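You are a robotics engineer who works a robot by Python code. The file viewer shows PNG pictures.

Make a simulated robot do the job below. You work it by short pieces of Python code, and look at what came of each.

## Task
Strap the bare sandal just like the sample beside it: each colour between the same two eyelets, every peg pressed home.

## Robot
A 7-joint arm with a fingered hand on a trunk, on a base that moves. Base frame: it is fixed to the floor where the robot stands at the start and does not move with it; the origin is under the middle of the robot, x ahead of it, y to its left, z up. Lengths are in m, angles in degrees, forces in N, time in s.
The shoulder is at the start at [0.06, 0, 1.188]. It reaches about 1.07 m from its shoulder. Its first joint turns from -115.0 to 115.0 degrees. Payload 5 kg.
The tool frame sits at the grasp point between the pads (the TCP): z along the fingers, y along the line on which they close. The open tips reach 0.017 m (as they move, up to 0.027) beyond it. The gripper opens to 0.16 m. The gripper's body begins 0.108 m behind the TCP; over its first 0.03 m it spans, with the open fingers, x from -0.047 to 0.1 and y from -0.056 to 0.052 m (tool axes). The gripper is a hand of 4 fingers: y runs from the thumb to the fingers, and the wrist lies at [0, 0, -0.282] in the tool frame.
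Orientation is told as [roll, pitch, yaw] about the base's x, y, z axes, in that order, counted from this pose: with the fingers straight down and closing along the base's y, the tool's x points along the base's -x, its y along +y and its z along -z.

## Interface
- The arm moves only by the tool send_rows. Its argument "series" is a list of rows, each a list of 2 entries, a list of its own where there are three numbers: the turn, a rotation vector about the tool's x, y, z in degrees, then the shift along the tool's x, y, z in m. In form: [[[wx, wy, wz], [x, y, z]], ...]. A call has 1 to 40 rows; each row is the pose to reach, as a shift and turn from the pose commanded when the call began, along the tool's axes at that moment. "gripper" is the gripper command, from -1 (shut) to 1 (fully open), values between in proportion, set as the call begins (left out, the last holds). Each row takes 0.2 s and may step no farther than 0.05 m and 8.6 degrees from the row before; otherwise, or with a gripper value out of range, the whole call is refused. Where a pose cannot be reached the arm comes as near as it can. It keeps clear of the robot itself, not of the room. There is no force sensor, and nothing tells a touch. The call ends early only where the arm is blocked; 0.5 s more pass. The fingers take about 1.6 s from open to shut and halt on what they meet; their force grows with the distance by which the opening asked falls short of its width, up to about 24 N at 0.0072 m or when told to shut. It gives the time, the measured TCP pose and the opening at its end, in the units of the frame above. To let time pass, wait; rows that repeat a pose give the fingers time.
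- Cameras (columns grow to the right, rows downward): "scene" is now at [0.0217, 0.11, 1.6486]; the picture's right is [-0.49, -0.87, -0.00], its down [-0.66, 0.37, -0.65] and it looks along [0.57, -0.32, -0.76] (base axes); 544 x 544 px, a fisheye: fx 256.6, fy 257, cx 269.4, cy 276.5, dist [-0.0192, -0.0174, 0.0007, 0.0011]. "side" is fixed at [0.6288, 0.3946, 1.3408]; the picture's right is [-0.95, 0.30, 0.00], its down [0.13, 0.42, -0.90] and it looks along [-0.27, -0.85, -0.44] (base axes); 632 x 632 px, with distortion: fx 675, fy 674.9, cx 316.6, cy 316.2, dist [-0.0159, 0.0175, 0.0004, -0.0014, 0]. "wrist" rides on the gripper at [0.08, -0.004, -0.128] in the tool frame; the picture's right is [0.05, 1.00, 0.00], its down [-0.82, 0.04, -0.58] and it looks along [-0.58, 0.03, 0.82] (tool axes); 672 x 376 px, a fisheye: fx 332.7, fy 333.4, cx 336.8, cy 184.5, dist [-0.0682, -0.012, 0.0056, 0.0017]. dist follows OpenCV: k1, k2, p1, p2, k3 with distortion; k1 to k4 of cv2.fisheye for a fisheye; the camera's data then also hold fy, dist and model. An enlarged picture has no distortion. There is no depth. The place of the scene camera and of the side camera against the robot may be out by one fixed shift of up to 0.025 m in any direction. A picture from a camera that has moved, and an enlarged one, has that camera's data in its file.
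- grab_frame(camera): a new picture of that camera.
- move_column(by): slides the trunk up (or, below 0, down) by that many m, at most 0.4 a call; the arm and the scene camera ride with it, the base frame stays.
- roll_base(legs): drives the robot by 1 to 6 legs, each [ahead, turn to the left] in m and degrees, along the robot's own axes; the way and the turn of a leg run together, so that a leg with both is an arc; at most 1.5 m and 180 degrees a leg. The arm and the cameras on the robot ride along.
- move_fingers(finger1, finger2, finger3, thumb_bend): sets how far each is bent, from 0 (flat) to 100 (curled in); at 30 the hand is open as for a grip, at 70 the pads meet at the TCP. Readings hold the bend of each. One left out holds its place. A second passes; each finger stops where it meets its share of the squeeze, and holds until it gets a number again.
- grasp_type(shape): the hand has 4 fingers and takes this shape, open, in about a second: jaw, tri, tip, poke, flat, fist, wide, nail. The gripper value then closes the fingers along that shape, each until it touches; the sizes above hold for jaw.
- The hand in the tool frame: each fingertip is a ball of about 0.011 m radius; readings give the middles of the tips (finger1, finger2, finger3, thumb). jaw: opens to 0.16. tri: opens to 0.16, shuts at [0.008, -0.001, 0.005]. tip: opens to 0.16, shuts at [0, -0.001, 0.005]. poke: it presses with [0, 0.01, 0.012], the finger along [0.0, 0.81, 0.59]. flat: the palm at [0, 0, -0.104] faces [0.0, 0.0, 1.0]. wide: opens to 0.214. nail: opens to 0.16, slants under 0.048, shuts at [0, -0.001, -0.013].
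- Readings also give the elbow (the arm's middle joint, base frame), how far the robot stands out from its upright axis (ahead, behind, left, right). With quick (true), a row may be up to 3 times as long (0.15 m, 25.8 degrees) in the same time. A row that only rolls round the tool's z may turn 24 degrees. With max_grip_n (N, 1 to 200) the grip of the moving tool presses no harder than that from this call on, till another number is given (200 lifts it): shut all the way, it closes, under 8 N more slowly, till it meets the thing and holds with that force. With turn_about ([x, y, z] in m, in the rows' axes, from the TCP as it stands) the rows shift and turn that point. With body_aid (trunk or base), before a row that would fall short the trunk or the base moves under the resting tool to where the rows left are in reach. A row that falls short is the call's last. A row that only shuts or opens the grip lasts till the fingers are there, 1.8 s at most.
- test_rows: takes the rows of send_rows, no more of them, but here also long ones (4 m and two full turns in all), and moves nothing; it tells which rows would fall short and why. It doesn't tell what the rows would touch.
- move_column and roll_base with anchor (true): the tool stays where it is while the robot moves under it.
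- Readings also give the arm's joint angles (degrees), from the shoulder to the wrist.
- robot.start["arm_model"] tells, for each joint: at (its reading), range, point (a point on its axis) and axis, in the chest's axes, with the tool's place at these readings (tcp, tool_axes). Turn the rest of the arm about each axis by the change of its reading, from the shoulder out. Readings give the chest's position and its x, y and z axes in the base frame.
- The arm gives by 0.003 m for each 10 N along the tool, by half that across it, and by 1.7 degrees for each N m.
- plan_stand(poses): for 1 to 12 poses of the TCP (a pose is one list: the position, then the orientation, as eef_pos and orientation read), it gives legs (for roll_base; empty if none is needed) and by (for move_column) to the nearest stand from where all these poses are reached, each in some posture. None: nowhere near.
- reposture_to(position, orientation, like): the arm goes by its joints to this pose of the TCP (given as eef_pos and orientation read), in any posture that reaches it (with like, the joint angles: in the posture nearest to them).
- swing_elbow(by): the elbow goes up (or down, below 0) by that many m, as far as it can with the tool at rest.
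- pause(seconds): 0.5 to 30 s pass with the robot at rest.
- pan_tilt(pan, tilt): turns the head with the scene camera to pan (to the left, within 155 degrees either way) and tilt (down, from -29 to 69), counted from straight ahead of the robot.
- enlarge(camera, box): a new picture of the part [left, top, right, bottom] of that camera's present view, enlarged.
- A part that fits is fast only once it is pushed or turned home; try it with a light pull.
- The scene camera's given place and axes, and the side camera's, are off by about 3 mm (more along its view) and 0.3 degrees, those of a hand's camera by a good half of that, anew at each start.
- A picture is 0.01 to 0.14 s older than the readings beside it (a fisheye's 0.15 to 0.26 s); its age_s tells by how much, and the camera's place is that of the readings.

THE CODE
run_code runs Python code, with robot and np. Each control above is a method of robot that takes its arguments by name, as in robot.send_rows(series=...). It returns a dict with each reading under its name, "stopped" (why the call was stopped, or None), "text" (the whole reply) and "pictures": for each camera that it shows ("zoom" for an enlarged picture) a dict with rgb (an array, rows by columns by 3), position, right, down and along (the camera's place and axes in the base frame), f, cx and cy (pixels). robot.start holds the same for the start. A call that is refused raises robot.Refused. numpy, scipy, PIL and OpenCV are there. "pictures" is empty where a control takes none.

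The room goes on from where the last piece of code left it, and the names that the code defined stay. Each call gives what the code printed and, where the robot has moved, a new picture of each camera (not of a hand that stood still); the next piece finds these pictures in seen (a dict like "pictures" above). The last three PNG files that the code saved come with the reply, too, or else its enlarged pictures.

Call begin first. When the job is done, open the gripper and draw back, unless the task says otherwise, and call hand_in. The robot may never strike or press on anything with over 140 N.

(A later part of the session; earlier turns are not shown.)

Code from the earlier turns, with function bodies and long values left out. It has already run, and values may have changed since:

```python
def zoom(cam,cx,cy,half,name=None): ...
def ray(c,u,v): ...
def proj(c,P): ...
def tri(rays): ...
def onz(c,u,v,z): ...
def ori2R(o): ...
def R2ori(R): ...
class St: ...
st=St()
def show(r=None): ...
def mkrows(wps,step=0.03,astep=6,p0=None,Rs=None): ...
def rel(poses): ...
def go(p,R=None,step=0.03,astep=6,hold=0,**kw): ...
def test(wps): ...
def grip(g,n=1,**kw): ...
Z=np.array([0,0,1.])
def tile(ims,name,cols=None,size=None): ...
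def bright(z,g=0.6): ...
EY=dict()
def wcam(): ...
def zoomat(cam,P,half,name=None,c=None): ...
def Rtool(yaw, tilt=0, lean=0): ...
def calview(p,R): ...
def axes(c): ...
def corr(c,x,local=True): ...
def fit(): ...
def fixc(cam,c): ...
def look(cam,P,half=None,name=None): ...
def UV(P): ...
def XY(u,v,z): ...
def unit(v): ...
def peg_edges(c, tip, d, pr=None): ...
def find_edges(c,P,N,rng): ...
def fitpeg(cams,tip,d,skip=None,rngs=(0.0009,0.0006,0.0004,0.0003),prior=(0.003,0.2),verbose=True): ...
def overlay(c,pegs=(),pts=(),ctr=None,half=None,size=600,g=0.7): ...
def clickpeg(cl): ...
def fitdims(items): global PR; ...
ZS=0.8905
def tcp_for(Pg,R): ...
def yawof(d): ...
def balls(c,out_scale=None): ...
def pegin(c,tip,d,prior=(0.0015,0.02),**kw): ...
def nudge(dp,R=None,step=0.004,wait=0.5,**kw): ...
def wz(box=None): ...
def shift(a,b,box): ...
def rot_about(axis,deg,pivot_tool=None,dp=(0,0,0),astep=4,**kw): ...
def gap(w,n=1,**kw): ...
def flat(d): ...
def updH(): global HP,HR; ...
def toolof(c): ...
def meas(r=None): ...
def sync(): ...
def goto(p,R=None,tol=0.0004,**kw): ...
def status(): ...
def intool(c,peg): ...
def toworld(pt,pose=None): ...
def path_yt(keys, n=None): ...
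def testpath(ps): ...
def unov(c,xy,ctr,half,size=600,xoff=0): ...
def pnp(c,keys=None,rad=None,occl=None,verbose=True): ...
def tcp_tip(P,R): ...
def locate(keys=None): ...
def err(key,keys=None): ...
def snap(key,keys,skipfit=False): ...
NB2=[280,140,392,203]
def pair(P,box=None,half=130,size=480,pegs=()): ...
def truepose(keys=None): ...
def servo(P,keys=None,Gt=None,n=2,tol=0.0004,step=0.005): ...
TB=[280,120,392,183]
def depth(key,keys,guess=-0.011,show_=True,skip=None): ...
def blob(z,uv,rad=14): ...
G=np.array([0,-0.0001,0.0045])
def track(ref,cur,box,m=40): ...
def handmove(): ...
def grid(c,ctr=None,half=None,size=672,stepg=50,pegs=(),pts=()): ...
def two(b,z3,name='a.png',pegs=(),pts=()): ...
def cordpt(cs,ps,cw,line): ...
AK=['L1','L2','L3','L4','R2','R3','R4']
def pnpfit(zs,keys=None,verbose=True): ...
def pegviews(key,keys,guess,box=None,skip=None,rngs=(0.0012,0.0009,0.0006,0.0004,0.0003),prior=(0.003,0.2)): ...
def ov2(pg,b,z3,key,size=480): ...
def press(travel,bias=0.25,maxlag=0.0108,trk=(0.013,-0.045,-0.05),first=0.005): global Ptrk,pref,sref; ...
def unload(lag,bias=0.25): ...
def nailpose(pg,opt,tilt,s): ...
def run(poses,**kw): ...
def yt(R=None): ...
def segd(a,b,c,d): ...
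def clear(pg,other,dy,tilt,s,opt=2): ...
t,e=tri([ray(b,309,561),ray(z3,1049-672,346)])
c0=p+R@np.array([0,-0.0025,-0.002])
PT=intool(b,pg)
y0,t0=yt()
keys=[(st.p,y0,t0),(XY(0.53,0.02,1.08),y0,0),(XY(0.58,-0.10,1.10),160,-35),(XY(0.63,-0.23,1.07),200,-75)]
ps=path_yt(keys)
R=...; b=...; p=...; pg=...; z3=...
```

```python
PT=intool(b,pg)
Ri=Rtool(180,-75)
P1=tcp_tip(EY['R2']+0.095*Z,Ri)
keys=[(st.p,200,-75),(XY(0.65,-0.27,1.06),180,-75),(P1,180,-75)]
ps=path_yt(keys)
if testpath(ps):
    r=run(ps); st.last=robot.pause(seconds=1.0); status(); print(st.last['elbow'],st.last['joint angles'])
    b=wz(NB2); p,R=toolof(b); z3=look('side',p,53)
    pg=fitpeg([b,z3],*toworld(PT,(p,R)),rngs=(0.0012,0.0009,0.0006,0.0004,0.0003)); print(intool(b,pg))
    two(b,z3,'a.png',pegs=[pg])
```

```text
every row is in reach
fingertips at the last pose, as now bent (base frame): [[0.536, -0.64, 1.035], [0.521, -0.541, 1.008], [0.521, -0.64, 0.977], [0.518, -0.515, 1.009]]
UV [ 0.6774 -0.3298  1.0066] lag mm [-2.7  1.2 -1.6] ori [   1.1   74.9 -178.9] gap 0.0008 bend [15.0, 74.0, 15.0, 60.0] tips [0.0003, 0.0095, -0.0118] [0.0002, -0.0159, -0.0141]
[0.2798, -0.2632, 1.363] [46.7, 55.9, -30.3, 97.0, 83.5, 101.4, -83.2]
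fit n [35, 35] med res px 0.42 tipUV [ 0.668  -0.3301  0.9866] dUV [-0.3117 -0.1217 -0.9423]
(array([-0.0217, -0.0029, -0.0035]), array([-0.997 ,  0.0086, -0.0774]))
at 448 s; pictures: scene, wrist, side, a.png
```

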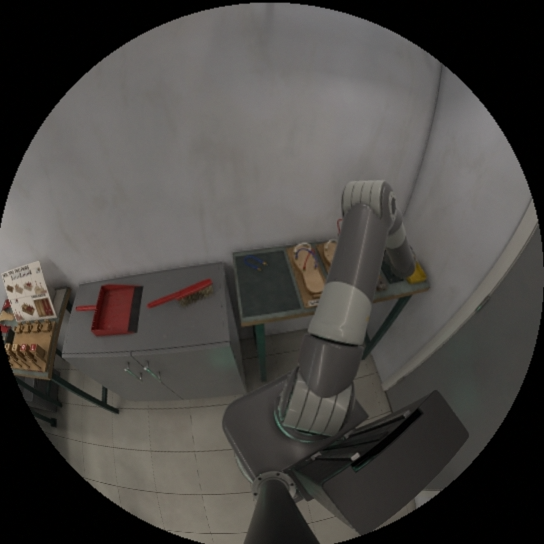

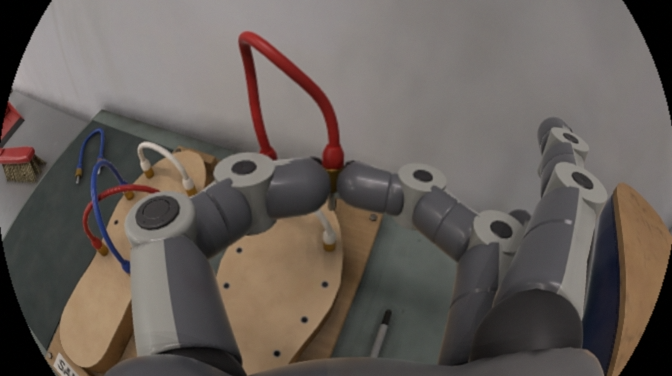

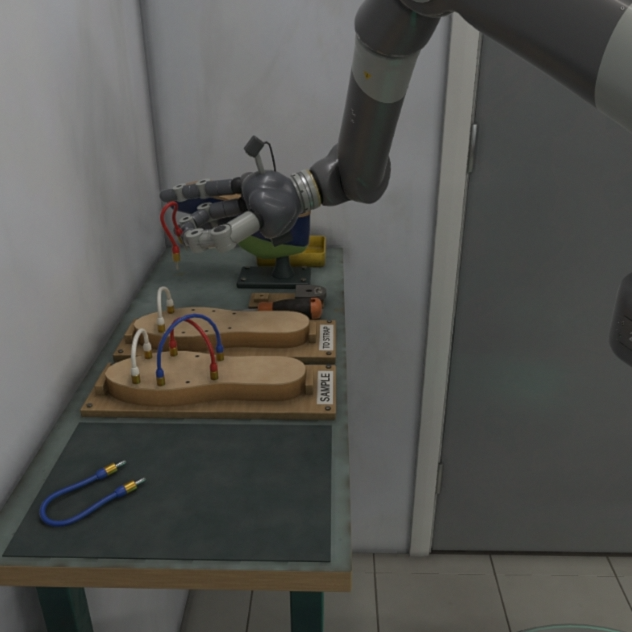

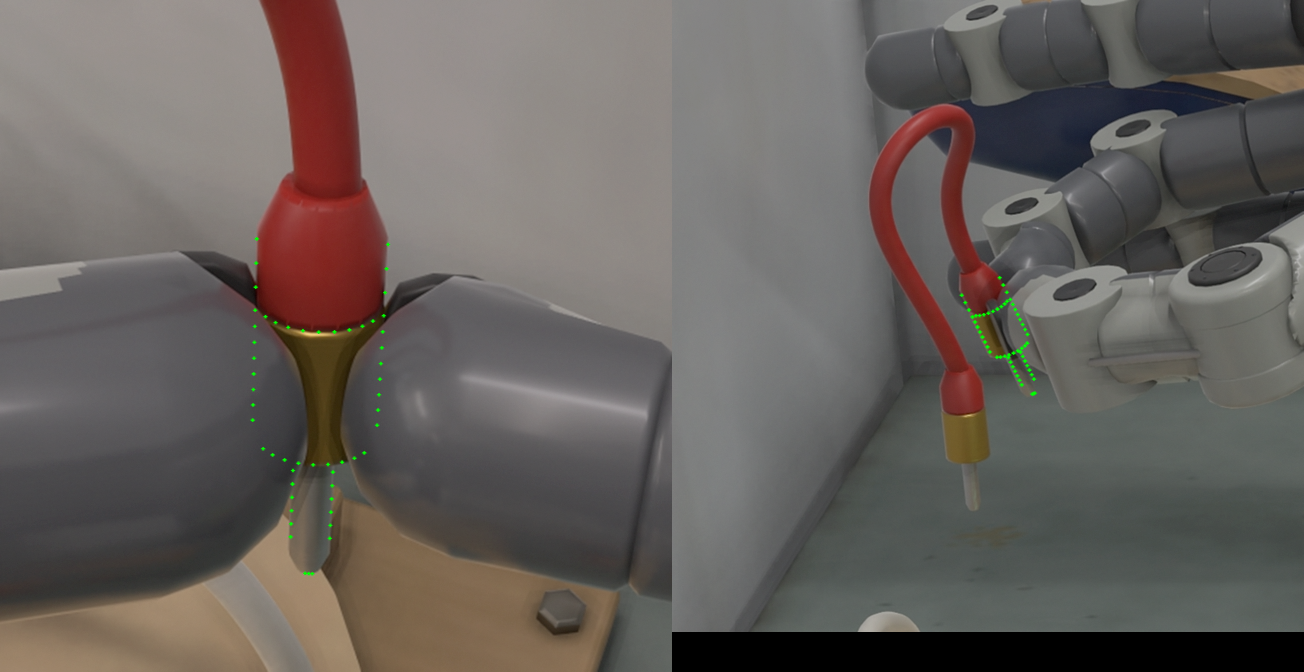

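```python
PT=intool(b,pg)
r=goto(tcp_tip(EY['R2']+0.020*Z,Ri),Ri,step=0.01); status(); print(st.last['elbow'])
c=fixc('wrist',robot.grab_frame(camera='wrist')['pictures']['wrist'])
b=wz([220,130,460,376]); z3=look('side',EY['R2']+0.03*Z,53)
two(b,z3,'a.png',pegs=[toworld(PT,toolof(b))],pts=[EY[k] for k in AK])
```

```text
UV [ 0.6765 -0.3276  0.9289] lag mm [ 0.6 -0.9  1.6] ori [   1.3   74.9 -178.7] gap 0.0008 bend [15.0, 74.0, 15.0, 60.0] tips [0.0003, 0.0095, -0.0118] [0.0002, -0.0159, -0.0141]
[0.2891, -0.285, 1.312]
at 452 s; pictures: scene, wrist, side, a.png
```

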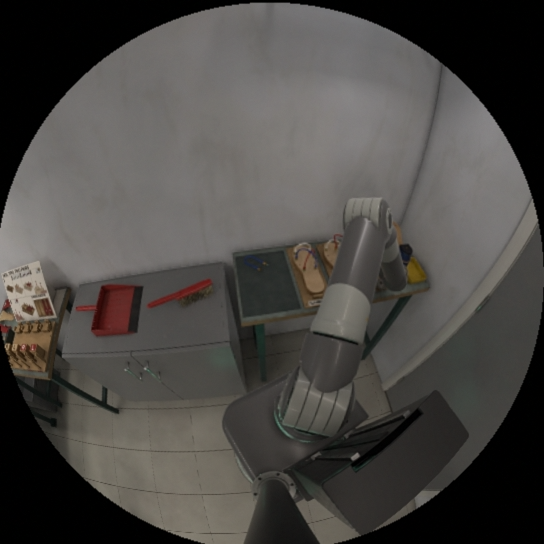

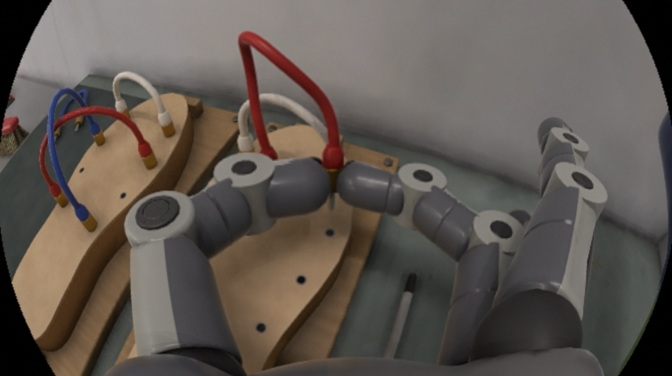

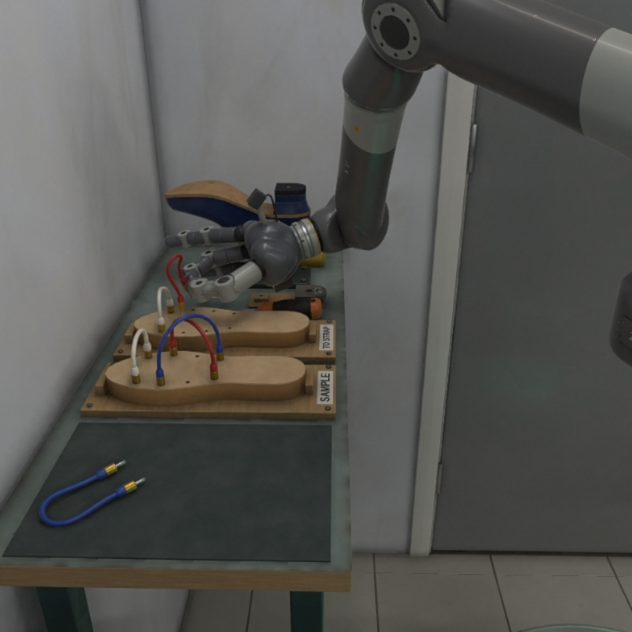

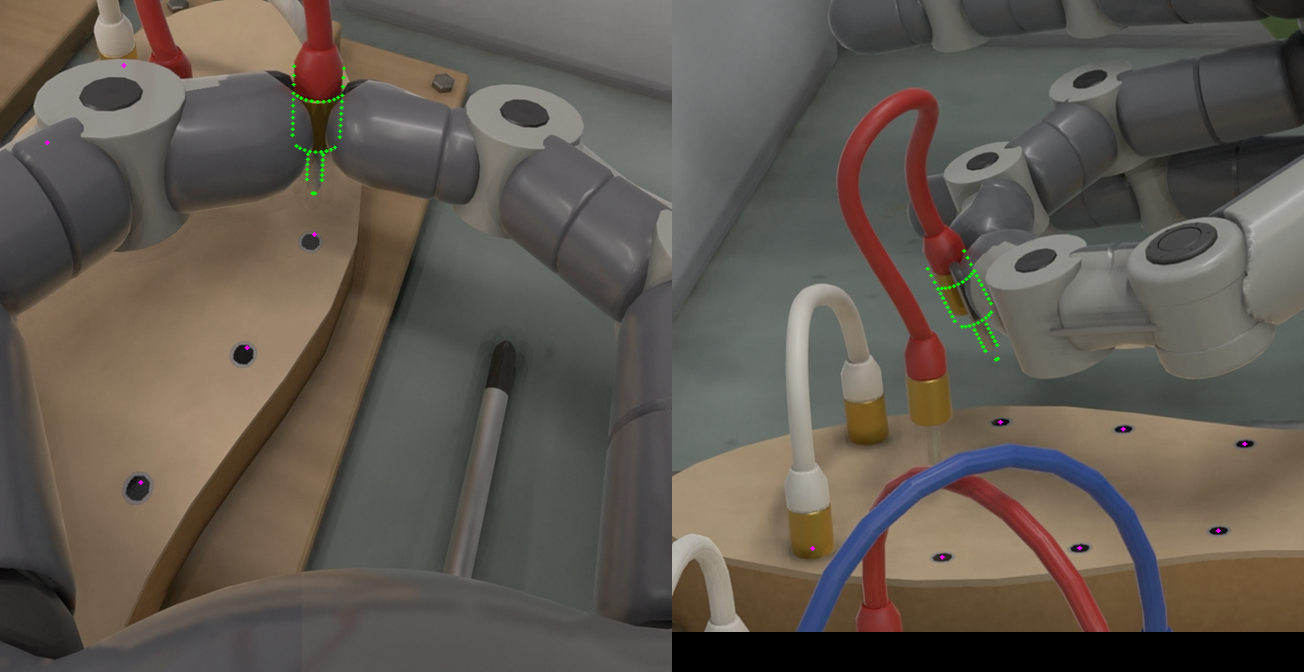

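```python
K=['R2','R3','R4']
e,b,pg,ze=err('R2',K)
r=nudge(-e+0.008*Z,step=0.004)
e,b,pg,ze=err('R2',K)
r=nudge(-e+0.003*Z,step=0.002)
e,ims=snap('R2',K)
tile(ims,'a.png',size=480)
```

```text
pnp [['R2', 'R3', 'R4']] maxres 0.4 dx mm [ 0.9 -1.9 -2. ]
tip-eyelet mm [ 0.    0.13 21.33] dir [-0.3105 -0.123  -0.9426]
pnp [['R2', 'R3', 'R4']] maxres 0.4 dx mm [-0.9 -0.7 -1.8]
tip-eyelet mm [-0.2   0.04  7.62] dir [-0.311  -0.1212 -0.9426]
pnp [['R2', 'R3', 'R4']] maxres 0.8 dx mm [ 0.8 -0.7 -1.3]
tip-eyelet mm [1.1  0.23 3.55] dir [-0.3115 -0.1213 -0.9425]
at 455 s; pictures: scene, wrist, side, a.png
```

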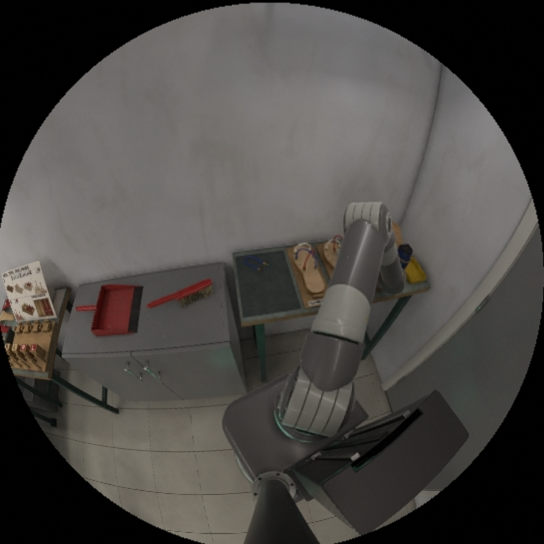

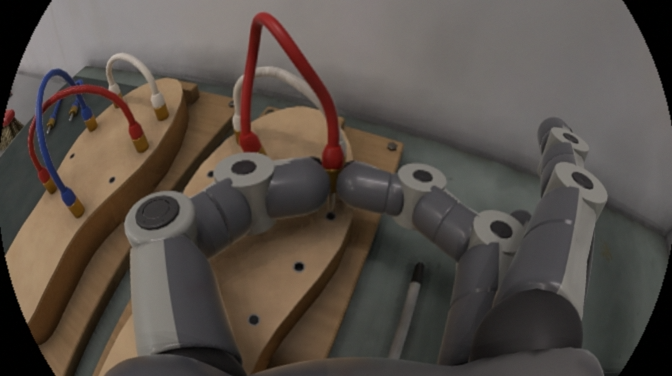

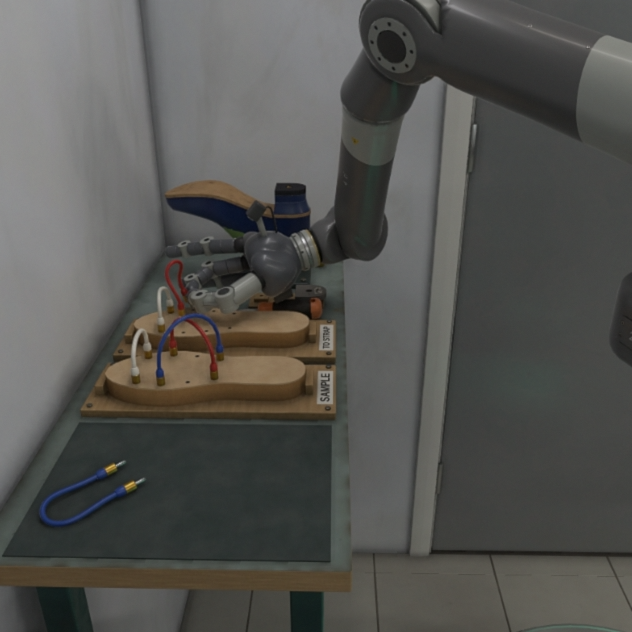

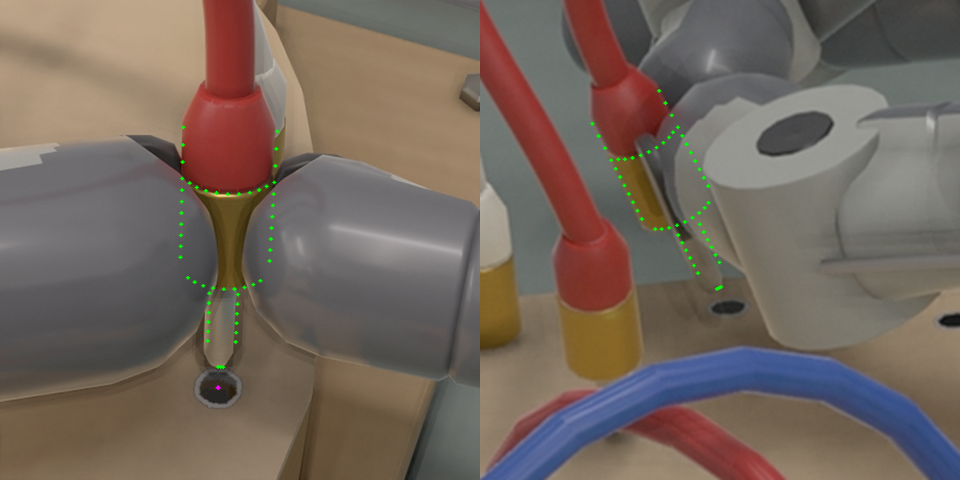

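```python
r=nudge(XY(-0.0016,-0.0004,0)-XY(0,0,0)-0.002*Z,step=0.001)
r=nudge(-0.0033*Z,step=0.001)
e,ims=snap('R2',K)
F=flat(st.R[:,2])
r=nudge(-0.004*F,step=0.001)
g=toworld(PT,truepose(K)[0]); gp=g[0]-0.0217*g[1]; t0_=EY['R2']-0.0018*Z
pg,b,z3=pegviews('R2',K,(t0_,unit(t0_-gp)),box=[280,150,392,213],skip=[('tip',)]*2)
print(intool(b,pg))
tile(ims+[overlay(b,[pg],size=480),overlay(z3,[pg],ctr=EY['R2']+0.012*Z,half=110,size=480)],'a.png',size=400)
```

```text
pnp [['R3', 'R4']] maxres 0.3 dx mm [-1.5 -0.6 -1.7]
tip-eyelet mm [-0.54 -0.64 -1.2 ] dir [-0.3094 -0.1212 -0.9432]
pnp [['R3', 'R4']] maxres 0.2 dx mm [-0.2 -1.2 -0.7]
pnp [['R3', 'R4']] maxres 0.2 dx mm [-0.2 -1.2 -0.7]
fit n [29, 30] med res px 0.47 tipUV [ 0.6673 -0.329   0.8888] dUV [-0.0621 -0.0484 -0.9969]
tip-eyelet [-0.34 -0.29 -1.64]
(array([-0.0204, -0.0029,  0.0016]), array([-0.9824,  0.0204,  0.1857]))
at 460 s; pictures: scene, wrist, side, a.png
```

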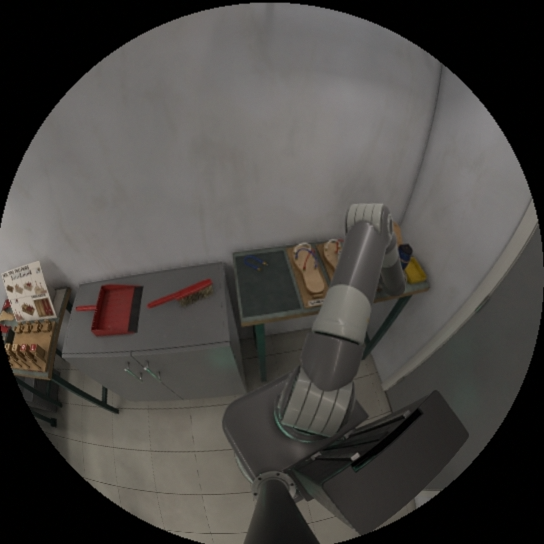

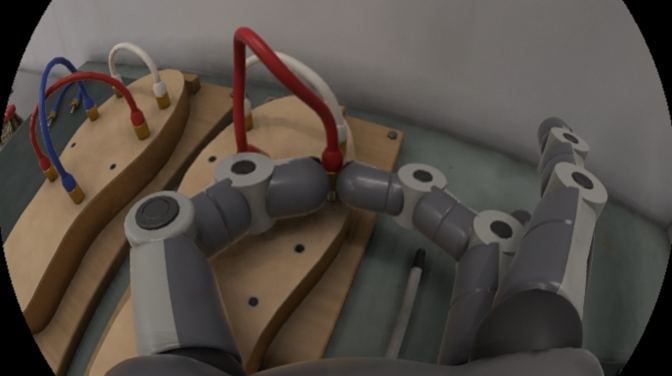

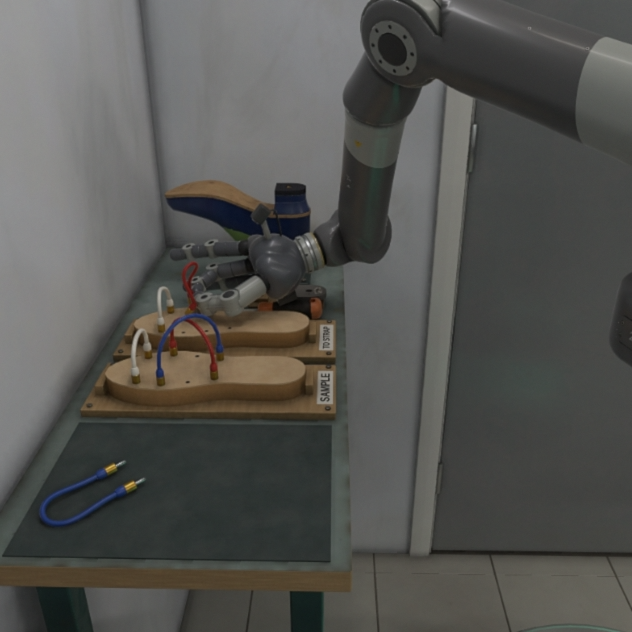

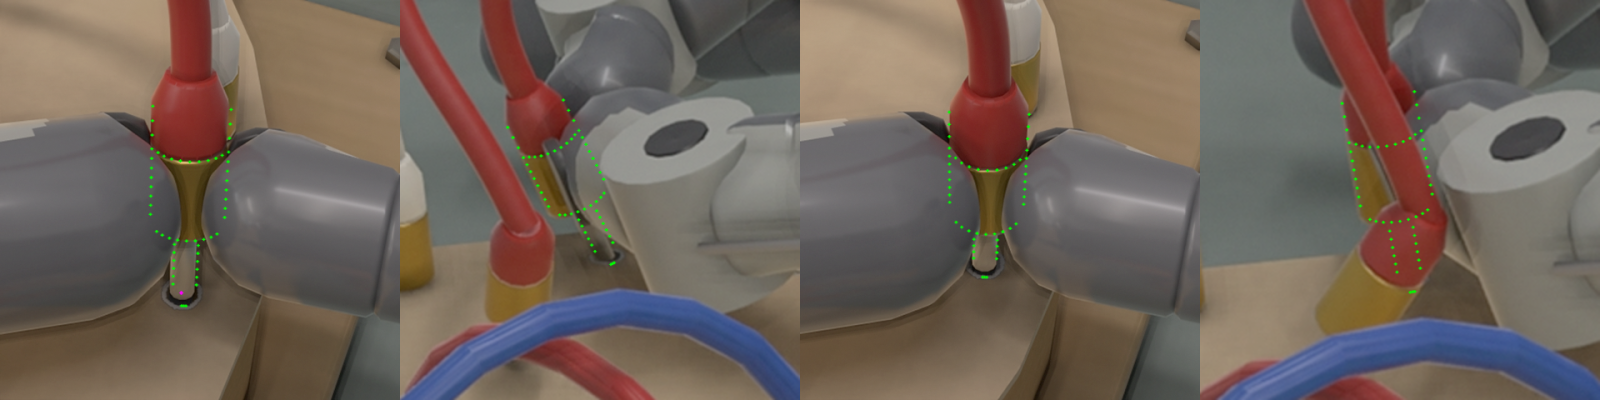

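```python
r=nudge(-0.001*F-0.001*Z,step=0.001)
r=grip(-1,1,max_grip_n=15); st.last=robot.pause(seconds=0.5); status()
ims=[]
PT=intool(b,pg)
def gripinfo(key,K):
    x,ze=locate(K); b=corr(wz([280,150,392,213]),x); p,R=toolof(b); gp=p+R@np.array([0,-0.0031,-0.0022]); print('grip-eyelet',np.round(UV(gp-EY[key])*1000,1),'cmd z',round(st.p[2]*1000,1)); return gp,b
gp,b=gripinfo('R2',['R3','R4']); ims.append(overlay(b,size=400))
for i in range(2):
    r=nudge(-0.002*Z,step=0.001); gp,b=gripinfo('R2',['R3','R4']); ims.append(overlay(b,size=400))
ims.append(overlay(look('side',EY['R2']+0.012*Z,53),ctr=EY['R2']+0.012*Z,half=130,size=400))
tile(ims,'a.png',size=400)
```

```text
UV [ 0.6699 -0.3305  0.9057] lag mm [ 1.  -0.2  0.5] ori [   1.2   74.8 -178.8] gap 0.0008 bend [25.0, 74.0, 25.0, 60.0] tips [0.0003, 0.0095, -0.0118] [0.0003, -0.0158, -0.0128]
pnp [['R3', 'R4']] maxres 0.3 dx mm [ 0.7 -2.  -0.9]
grip-eyelet [ 0.6  0.3 18. ] cmd z 905.8
pnp [['R3', 'R4']] maxres 0.2 dx mm [ 0.2 -1.3 -1.6]
grip-eyelet [ 0.6  0.2 16.4] cmd z 903.8
pnp [['R3', 'R4']] maxres 0.1 dx mm [ 0.1 -0.4 -1.1]
grip-eyelet [ 0.6  0.  15.9] cmd z 901.8
at 465 s; pictures: scene, wrist, side, a.png
```

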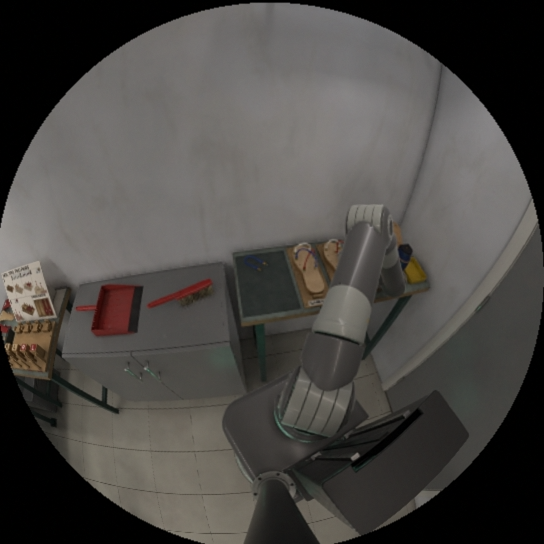

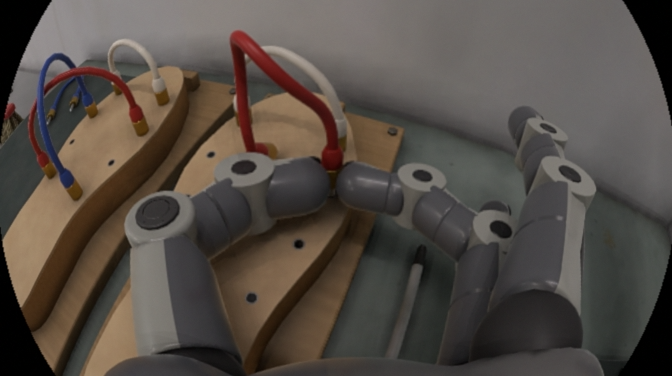

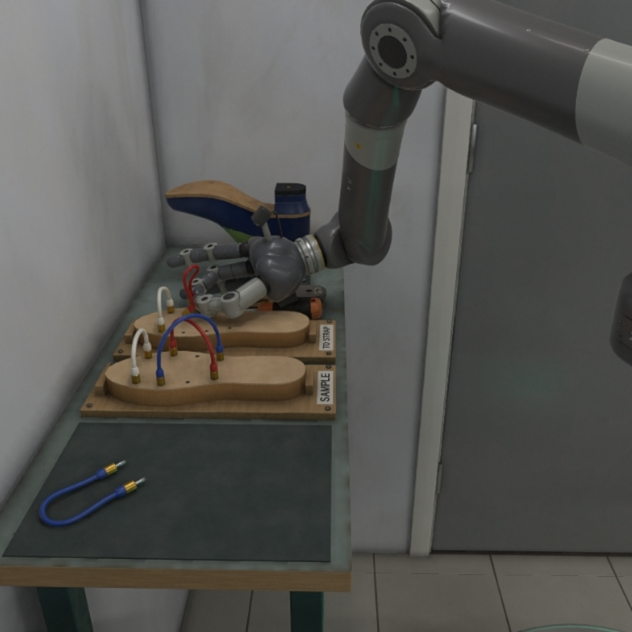

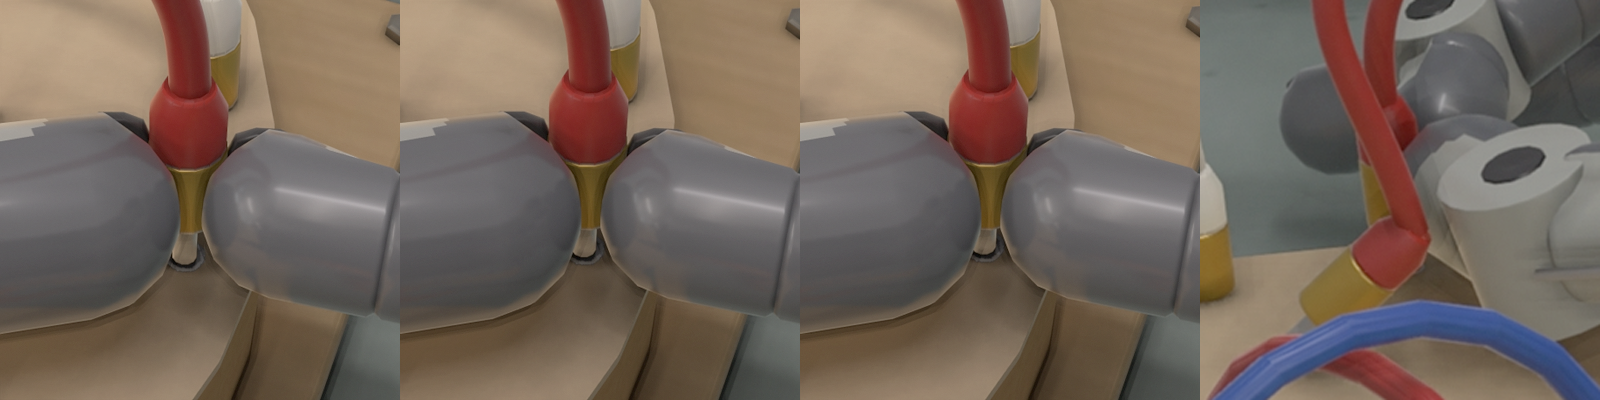

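```python
ims=[]
for i in range(3):
    r=nudge(-0.0015*Z,step=0.001); gp,b=gripinfo('R2',['R3','R4']); ims.append(overlay(b,size=400)); print(st.last['orientation'],st.last['bend'])
    if gp[2]-ZS<0.0125: break
ims.append(overlay(look('side',EY['R2']+0.012*Z,53),ctr=EY['R2']+0.012*Z,half=130,size=400))
tile(ims,'a.png',size=400)
```

```text
pnp [['R3', 'R4']] maxres 0.2 dx mm [ 1.4  0.4 -1.1]
grip-eyelet [ 0.5 -0.  13.4] cmd z 900.3
[1.1, 75.0, -178.8] [27.0, 74.0, 27.0, 60.0]
pnp [['R3', 'R4']] maxres 0.2 dx mm [ 0.1 -1.2 -1.2]
grip-eyelet [ 0.5  0.2 13. ] cmd z 898.8
[1.2, 75.1, -179.0] [27.0, 74.0, 27.0, 60.0]
pnp [['R3', 'R4']] maxres 0.3 dx mm [-0.2 -1.3 -0.9]
grip-eyelet [ 0.5  0.1 12.2] cmd z 897.3
[1.2, 75.1, -179.0] [27.0, 74.0, 27.0, 60.0]
at 468 s; pictures: scene, wrist, side, a.png
```

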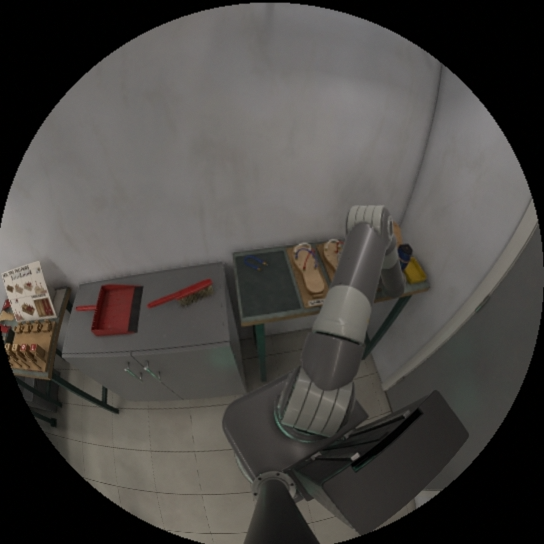

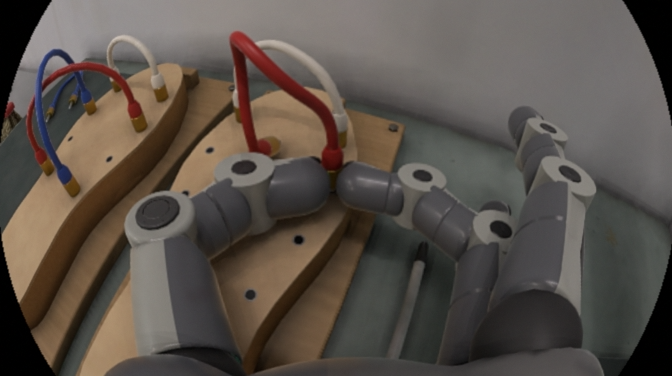

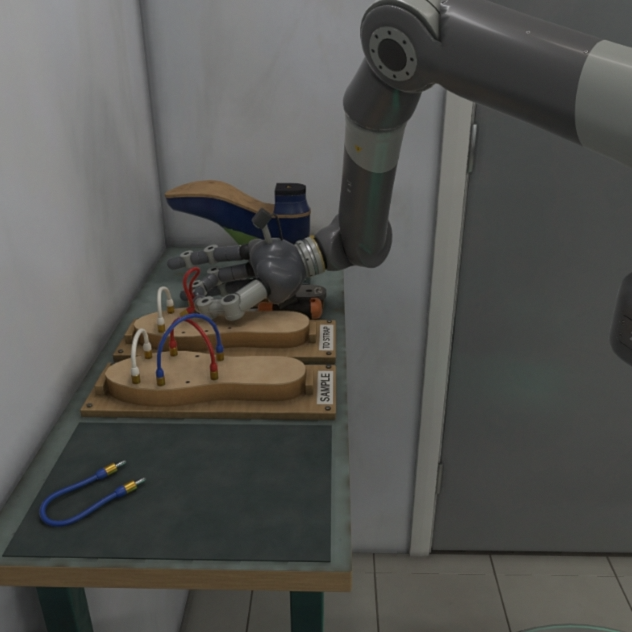

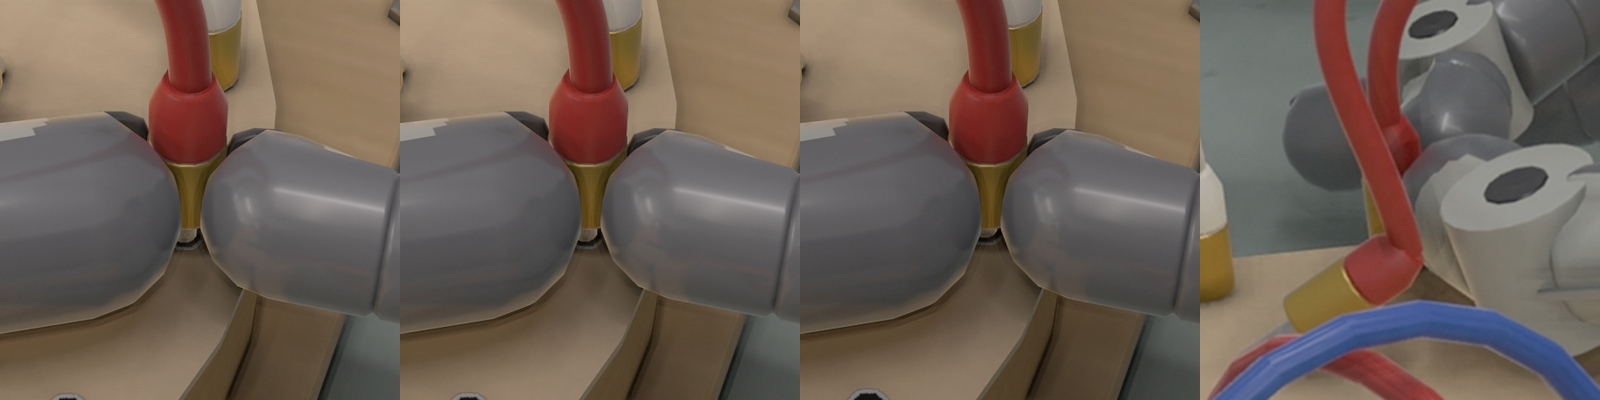

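```python
r=nudge(0.0022*Z,step=0.001)
r=gap(0.018,max_grip_n=5); status()
i1=overlay(wz([280,150,392,213]),size=400)
r=nudge(0.003*Z-0.002*F,step=0.002)
r=nudge(-0.028*F+0.006*Z,step=0.005)
r=nudge(-0.015*F+0.04*Z,step=0.01); status()
pg,ims=depth('R2',['R3','R4','L3','L2'],guess=-0.008)
tile([i1]+ims,'a.png',size=400)
```

```text
UV [ 0.6723 -0.3297  0.9007] lag mm [-1.3 -1.  -0.7] ori [   1.3   74.9 -178.7] gap 0.0171 bend [3.0, 71.0, 2.0, 56.0] tips [0.0003, 0.0207, -0.0117] [0.0, -0.0212, -0.014]
UV [ 0.6292 -0.3464  0.9499] lag mm [-0.8  1.1 -0.9] ori [   1.4   75.  -178.8] gap 0.0171 bend [1.0, 71.0, 2.0, 56.0] tips [0.0003, 0.0207, -0.0117] [0.0, -0.0212, -0.014]
pnp [['R3', 'R4']] maxres 0.3 dx mm [-0.4 -0.5  0.2]
fit n [40, 32] med res px 0.24 tipUV [ 0.6672 -0.3292  0.8826] dUV [-0.0441 -0.0358 -0.9984]
tip-eyelet [-0.4597 -0.5541 -7.888 ]
at 477 s; pictures: scene, wrist, side, a.png
```

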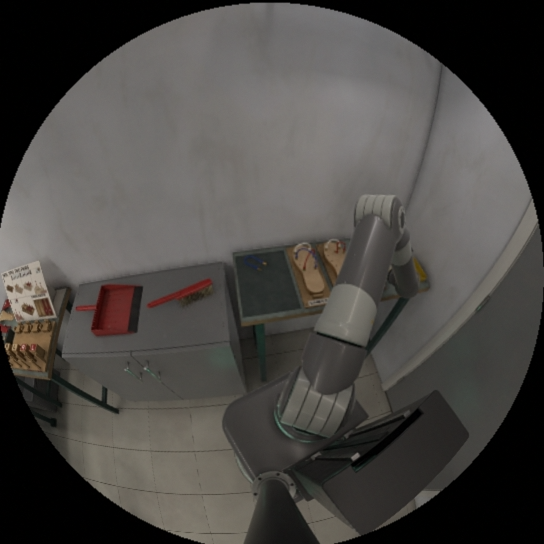

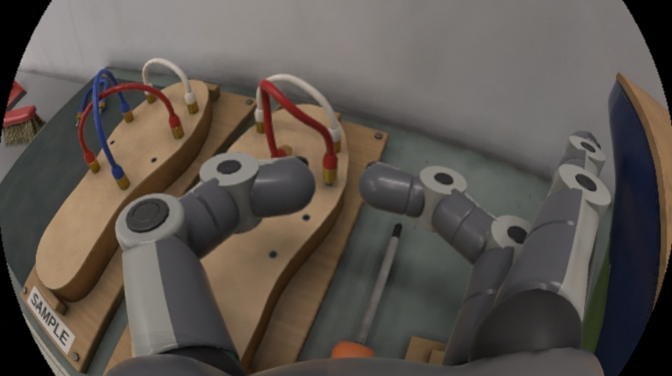

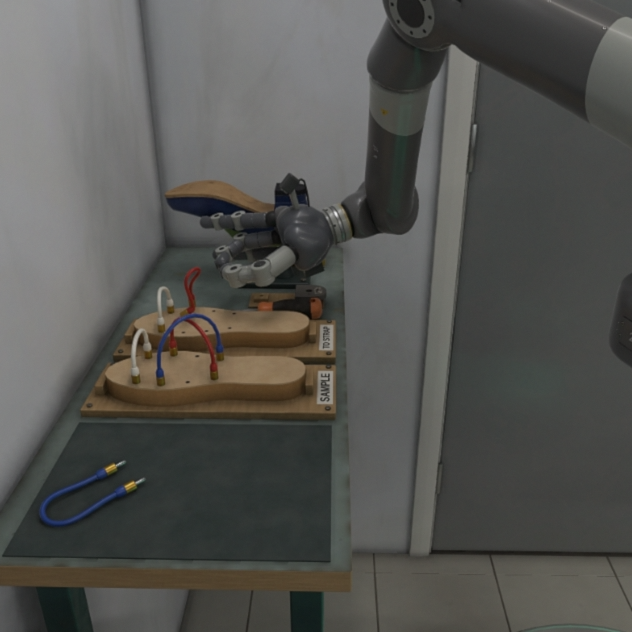

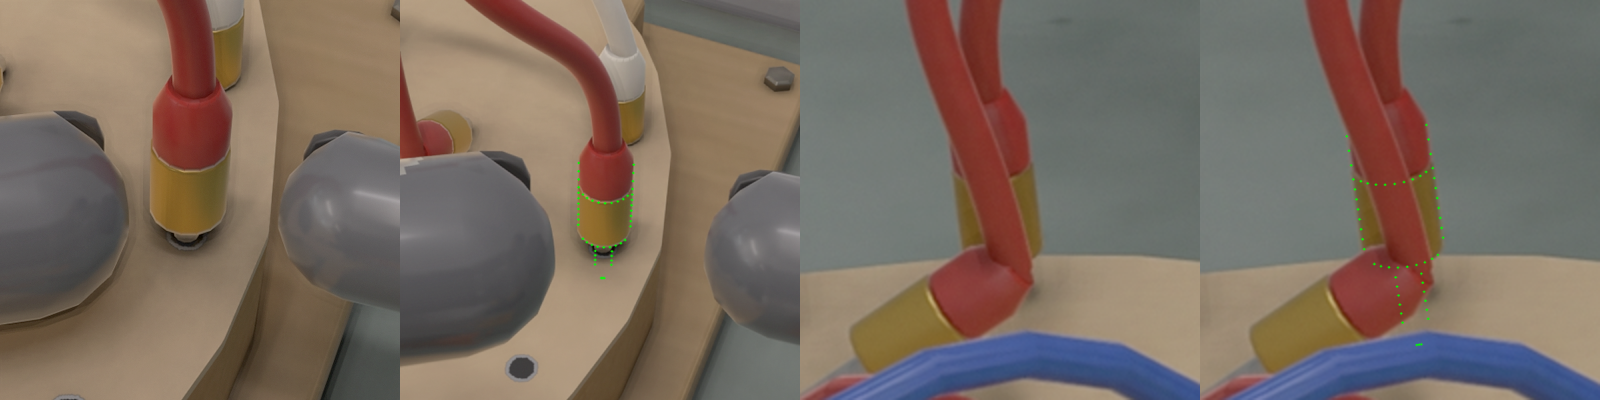

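```python
pR2=pg
ps=path_yt([(st.p,180,-75),(XY(0.61,-0.31,1.02),180,-65),(XY(0.61,-0.30,1.02),185,-45)])
if testpath(ps):
    r=run(ps); r=robot.grasp_type(shape='tip'); st.last=r; r=gap(0.016,max_grip_n=200); status(); print(st.last['elbow'])
    Rq=Rtool(185,-45); F=flat(Rq[:,2])
    Pg=pR2[0]-(0.013+0.016)*pR2[1]; print(UV(Pg))
    ps=mkrows([(tcp_for(Pg-0.035*F+0.03*Z,Rq),Rq),(tcp_for(Pg-0.022*F+0.004*Z,Rq),Rq)],0.015,5)
    if testpath(ps):
        r=run(ps); st.last=robot.pause(seconds=0.5); status()
        c=fixc('wrist',robot.grab_frame(camera='wrist')['pictures']['wrist'])
        b=wz([200,90,470,376]); z3=look('side',EY['R2']+0.03*Z,53)
        two(b,z3,'a.png',pts=[EY[k] for k in AK]+[Pg])
```

```text
every row is in reach
fingertips at the last pose, as now bent (base frame): [[0.499, -0.606, 1.052], [0.471, -0.503, 1.027], [0.457, -0.61, 1.009], [0.465, -0.462, 1.03]]
UV [ 0.6105 -0.2997  1.0203] lag mm [-1.1 -1.3  0.1] ori [   0.    45.1 -175. ] gap 0.0155 bend [5.0, 66.0, 2.0, 66.0] tips [0.0007, 0.018, 0.006] [-0.0003, -0.0208, 0.0043]
[0.2939, -0.1713, 1.4339]
[ 0.6685 -0.3282  0.9115]
every row is in reach
fingertips at the last pose, as now bent (base frame): [[0.523, -0.649, 0.947], [0.504, -0.548, 0.914], [0.478, -0.658, 0.908], [0.499, -0.51, 0.916]]
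UV [ 0.6464 -0.3379  0.9191] lag mm [-1.4 -1.6  0. ] ori [   0.2   45.2 -174.7] gap 0.0155 bend [2.0, 66.0, 2.0, 66.0] tips [0.0007, 0.018, 0.006] [-0.0003, -0.0208, 0.0043]
at 486 s; pictures: scene, wrist, side, a.png
```

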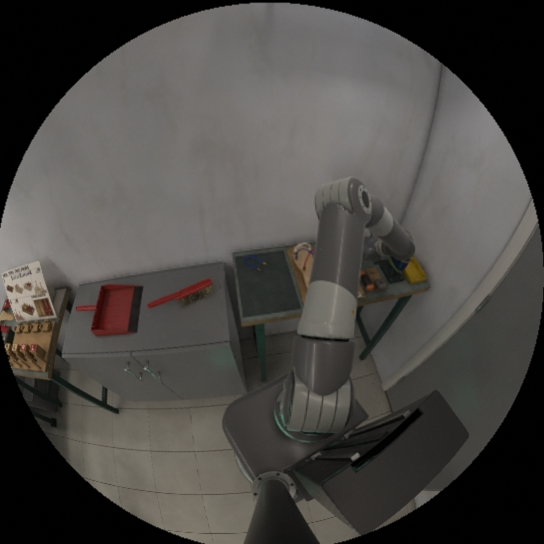

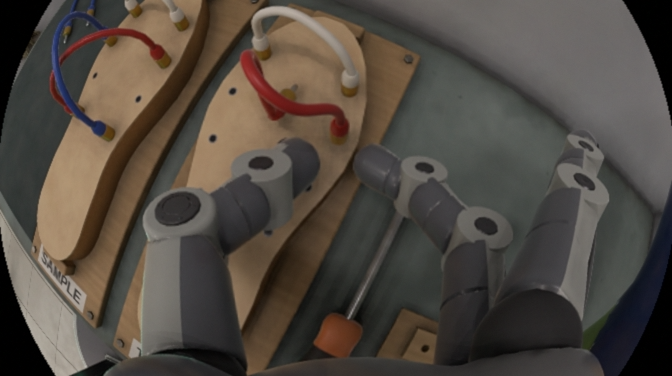

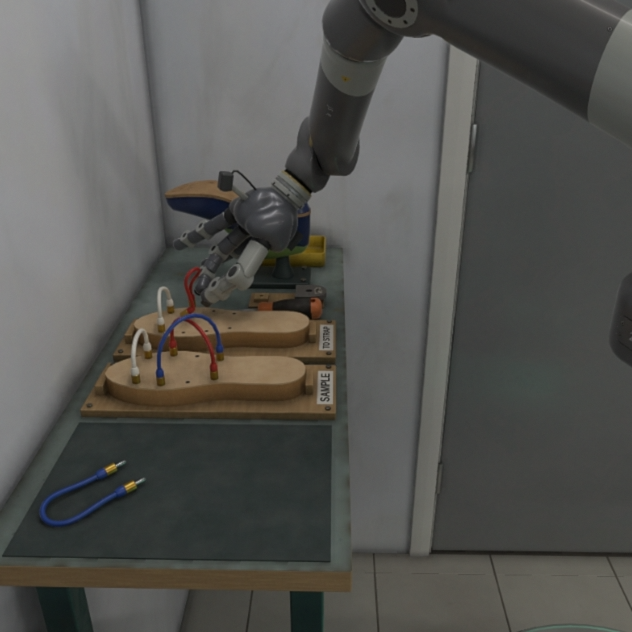

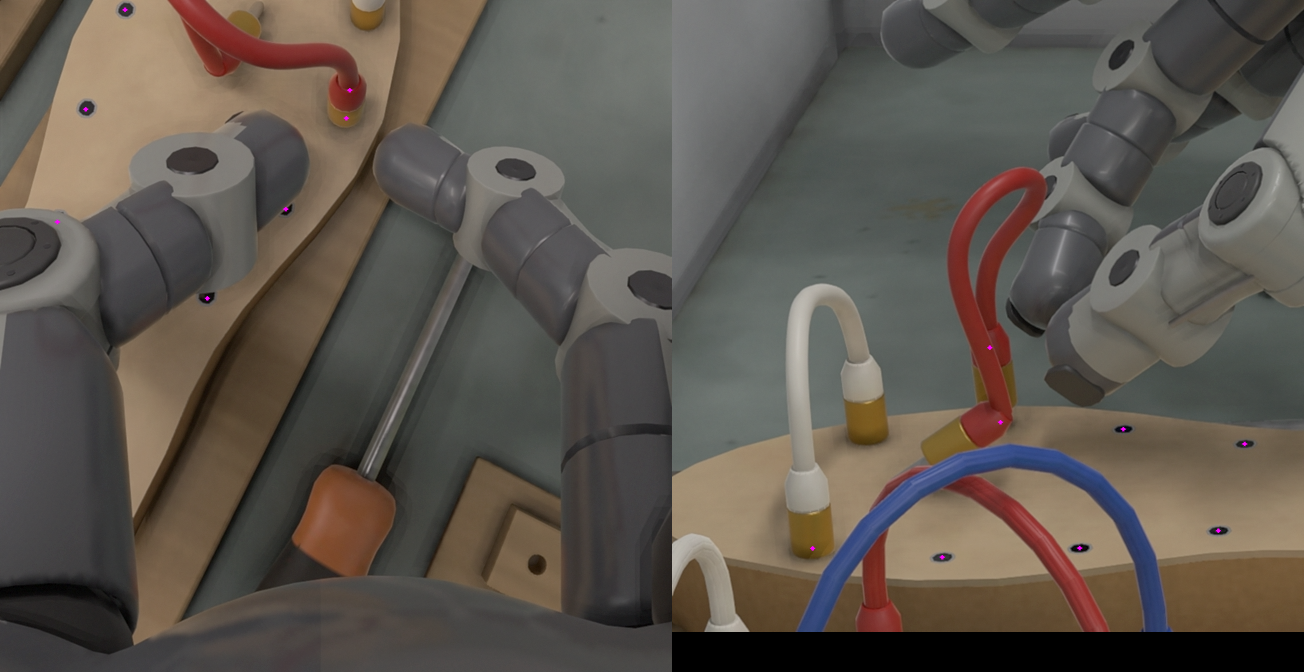

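```python
(p,R),x=truepose(['L2','L3']); e=Pg-(p+R@G); print(UV(e)*1000)
r=nudge(e-0.003*F,step=0.005)
K=['L2','R3','R4']
x=servo(Pg,K)
tile(pair(Pg,TB),'a.png',size=480)
```

```text
pnp [['L2', 'L3']] maxres 0.5 dx mm [ 0.4  0.5 -1.6]
[19.7156  8.8857 -5.9269]
pnp [['L2', 'R3', 'R4']] maxres 0.3 dx mm [-0.1 -0.8 -2. ]
servo err [ 2.79  1.58 -0.22]
pnp [['L2', 'R3', 'R4']] maxres 0.2 dx mm [-0.5  0.3 -0.8]
servo err [ 0.08 -0.11  0.28]
at 489 s; pictures: scene, wrist, side, a.png
```

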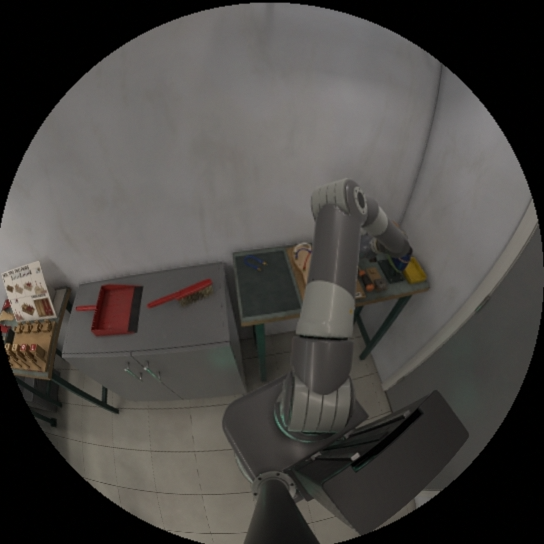

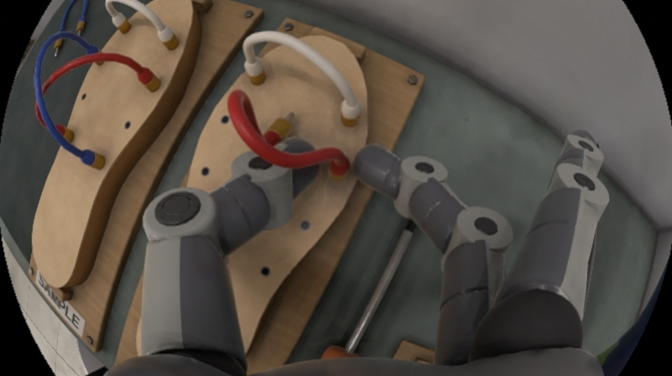

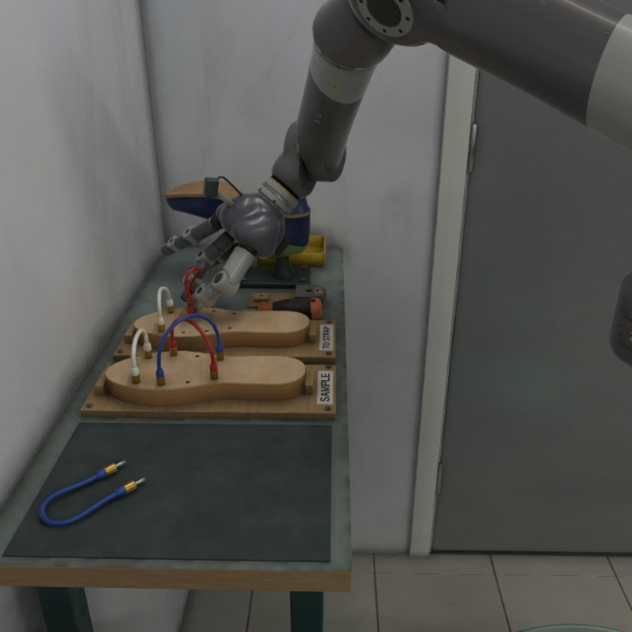

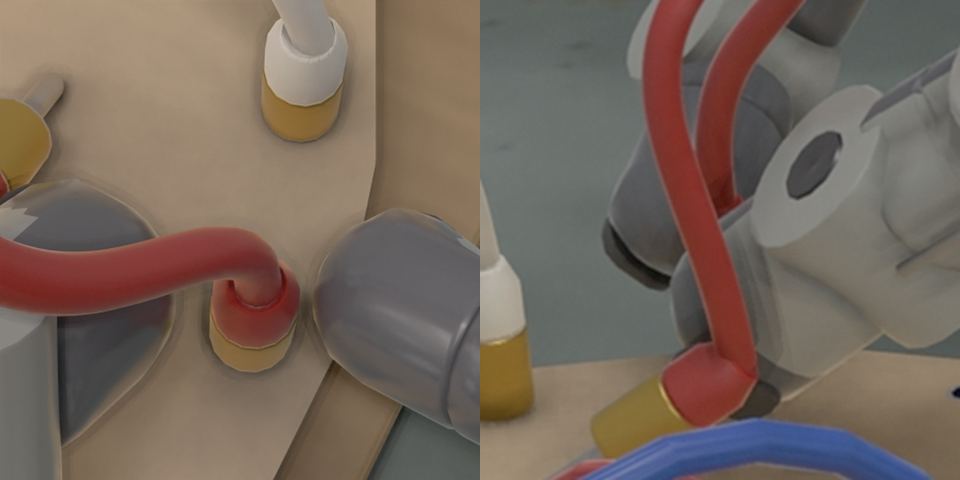

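```python
r=grip(-1,1,max_grip_n=200); r=robot.move_fingers(finger1=0,finger3=0); st.last=r; status()
tile(pair(Pg,TB),'a.png',size=480)
lag=press(0.005)
```

```text
UV [ 0.6662 -0.3301  0.9137] lag mm [-1.5 -0.1 -0.8] ori [   0.2   45.2 -174.7] gap 0.1303 bend [0.0, 69.0, 0.0, 69.0] tips [0.0008, 0.0132, 0.0067] [0.0001, -0.0142, 0.0036]
cmd mm [ 0.8  0.4 -5. ] seen (u,z) mm [ 0.44 -2.16] 0.99 ori [0.3, 45.3, -174.6] gap 0.1303
cmd mm [ 0.9  0.4 -6.5] seen (u,z) mm [ 0.28 -2.58] 0.99 ori [0.3, 45.5, -174.6] gap 0.1303
cmd mm [ 1.1  0.5 -8. ] seen (u,z) mm [ 0.29 -2.91] 0.99 ori [0.3, 45.4, -174.6] gap 0.1303
cmd mm [ 1.4  0.6 -9.5] seen (u,z) mm [ 0.51 -4.26] 0.99 ori [0.4, 45.4, -174.5] gap 0.1303
cmd mm [  1.4   0.6 -11. ] seen (u,z) mm [ 0.47 -6.72] 0.99 ori [0.2, 45.5, -174.6] gap 0.1302
seated? lag 4.3
at 498 s; pictures: scene, wrist, side, a.png, b.png
```

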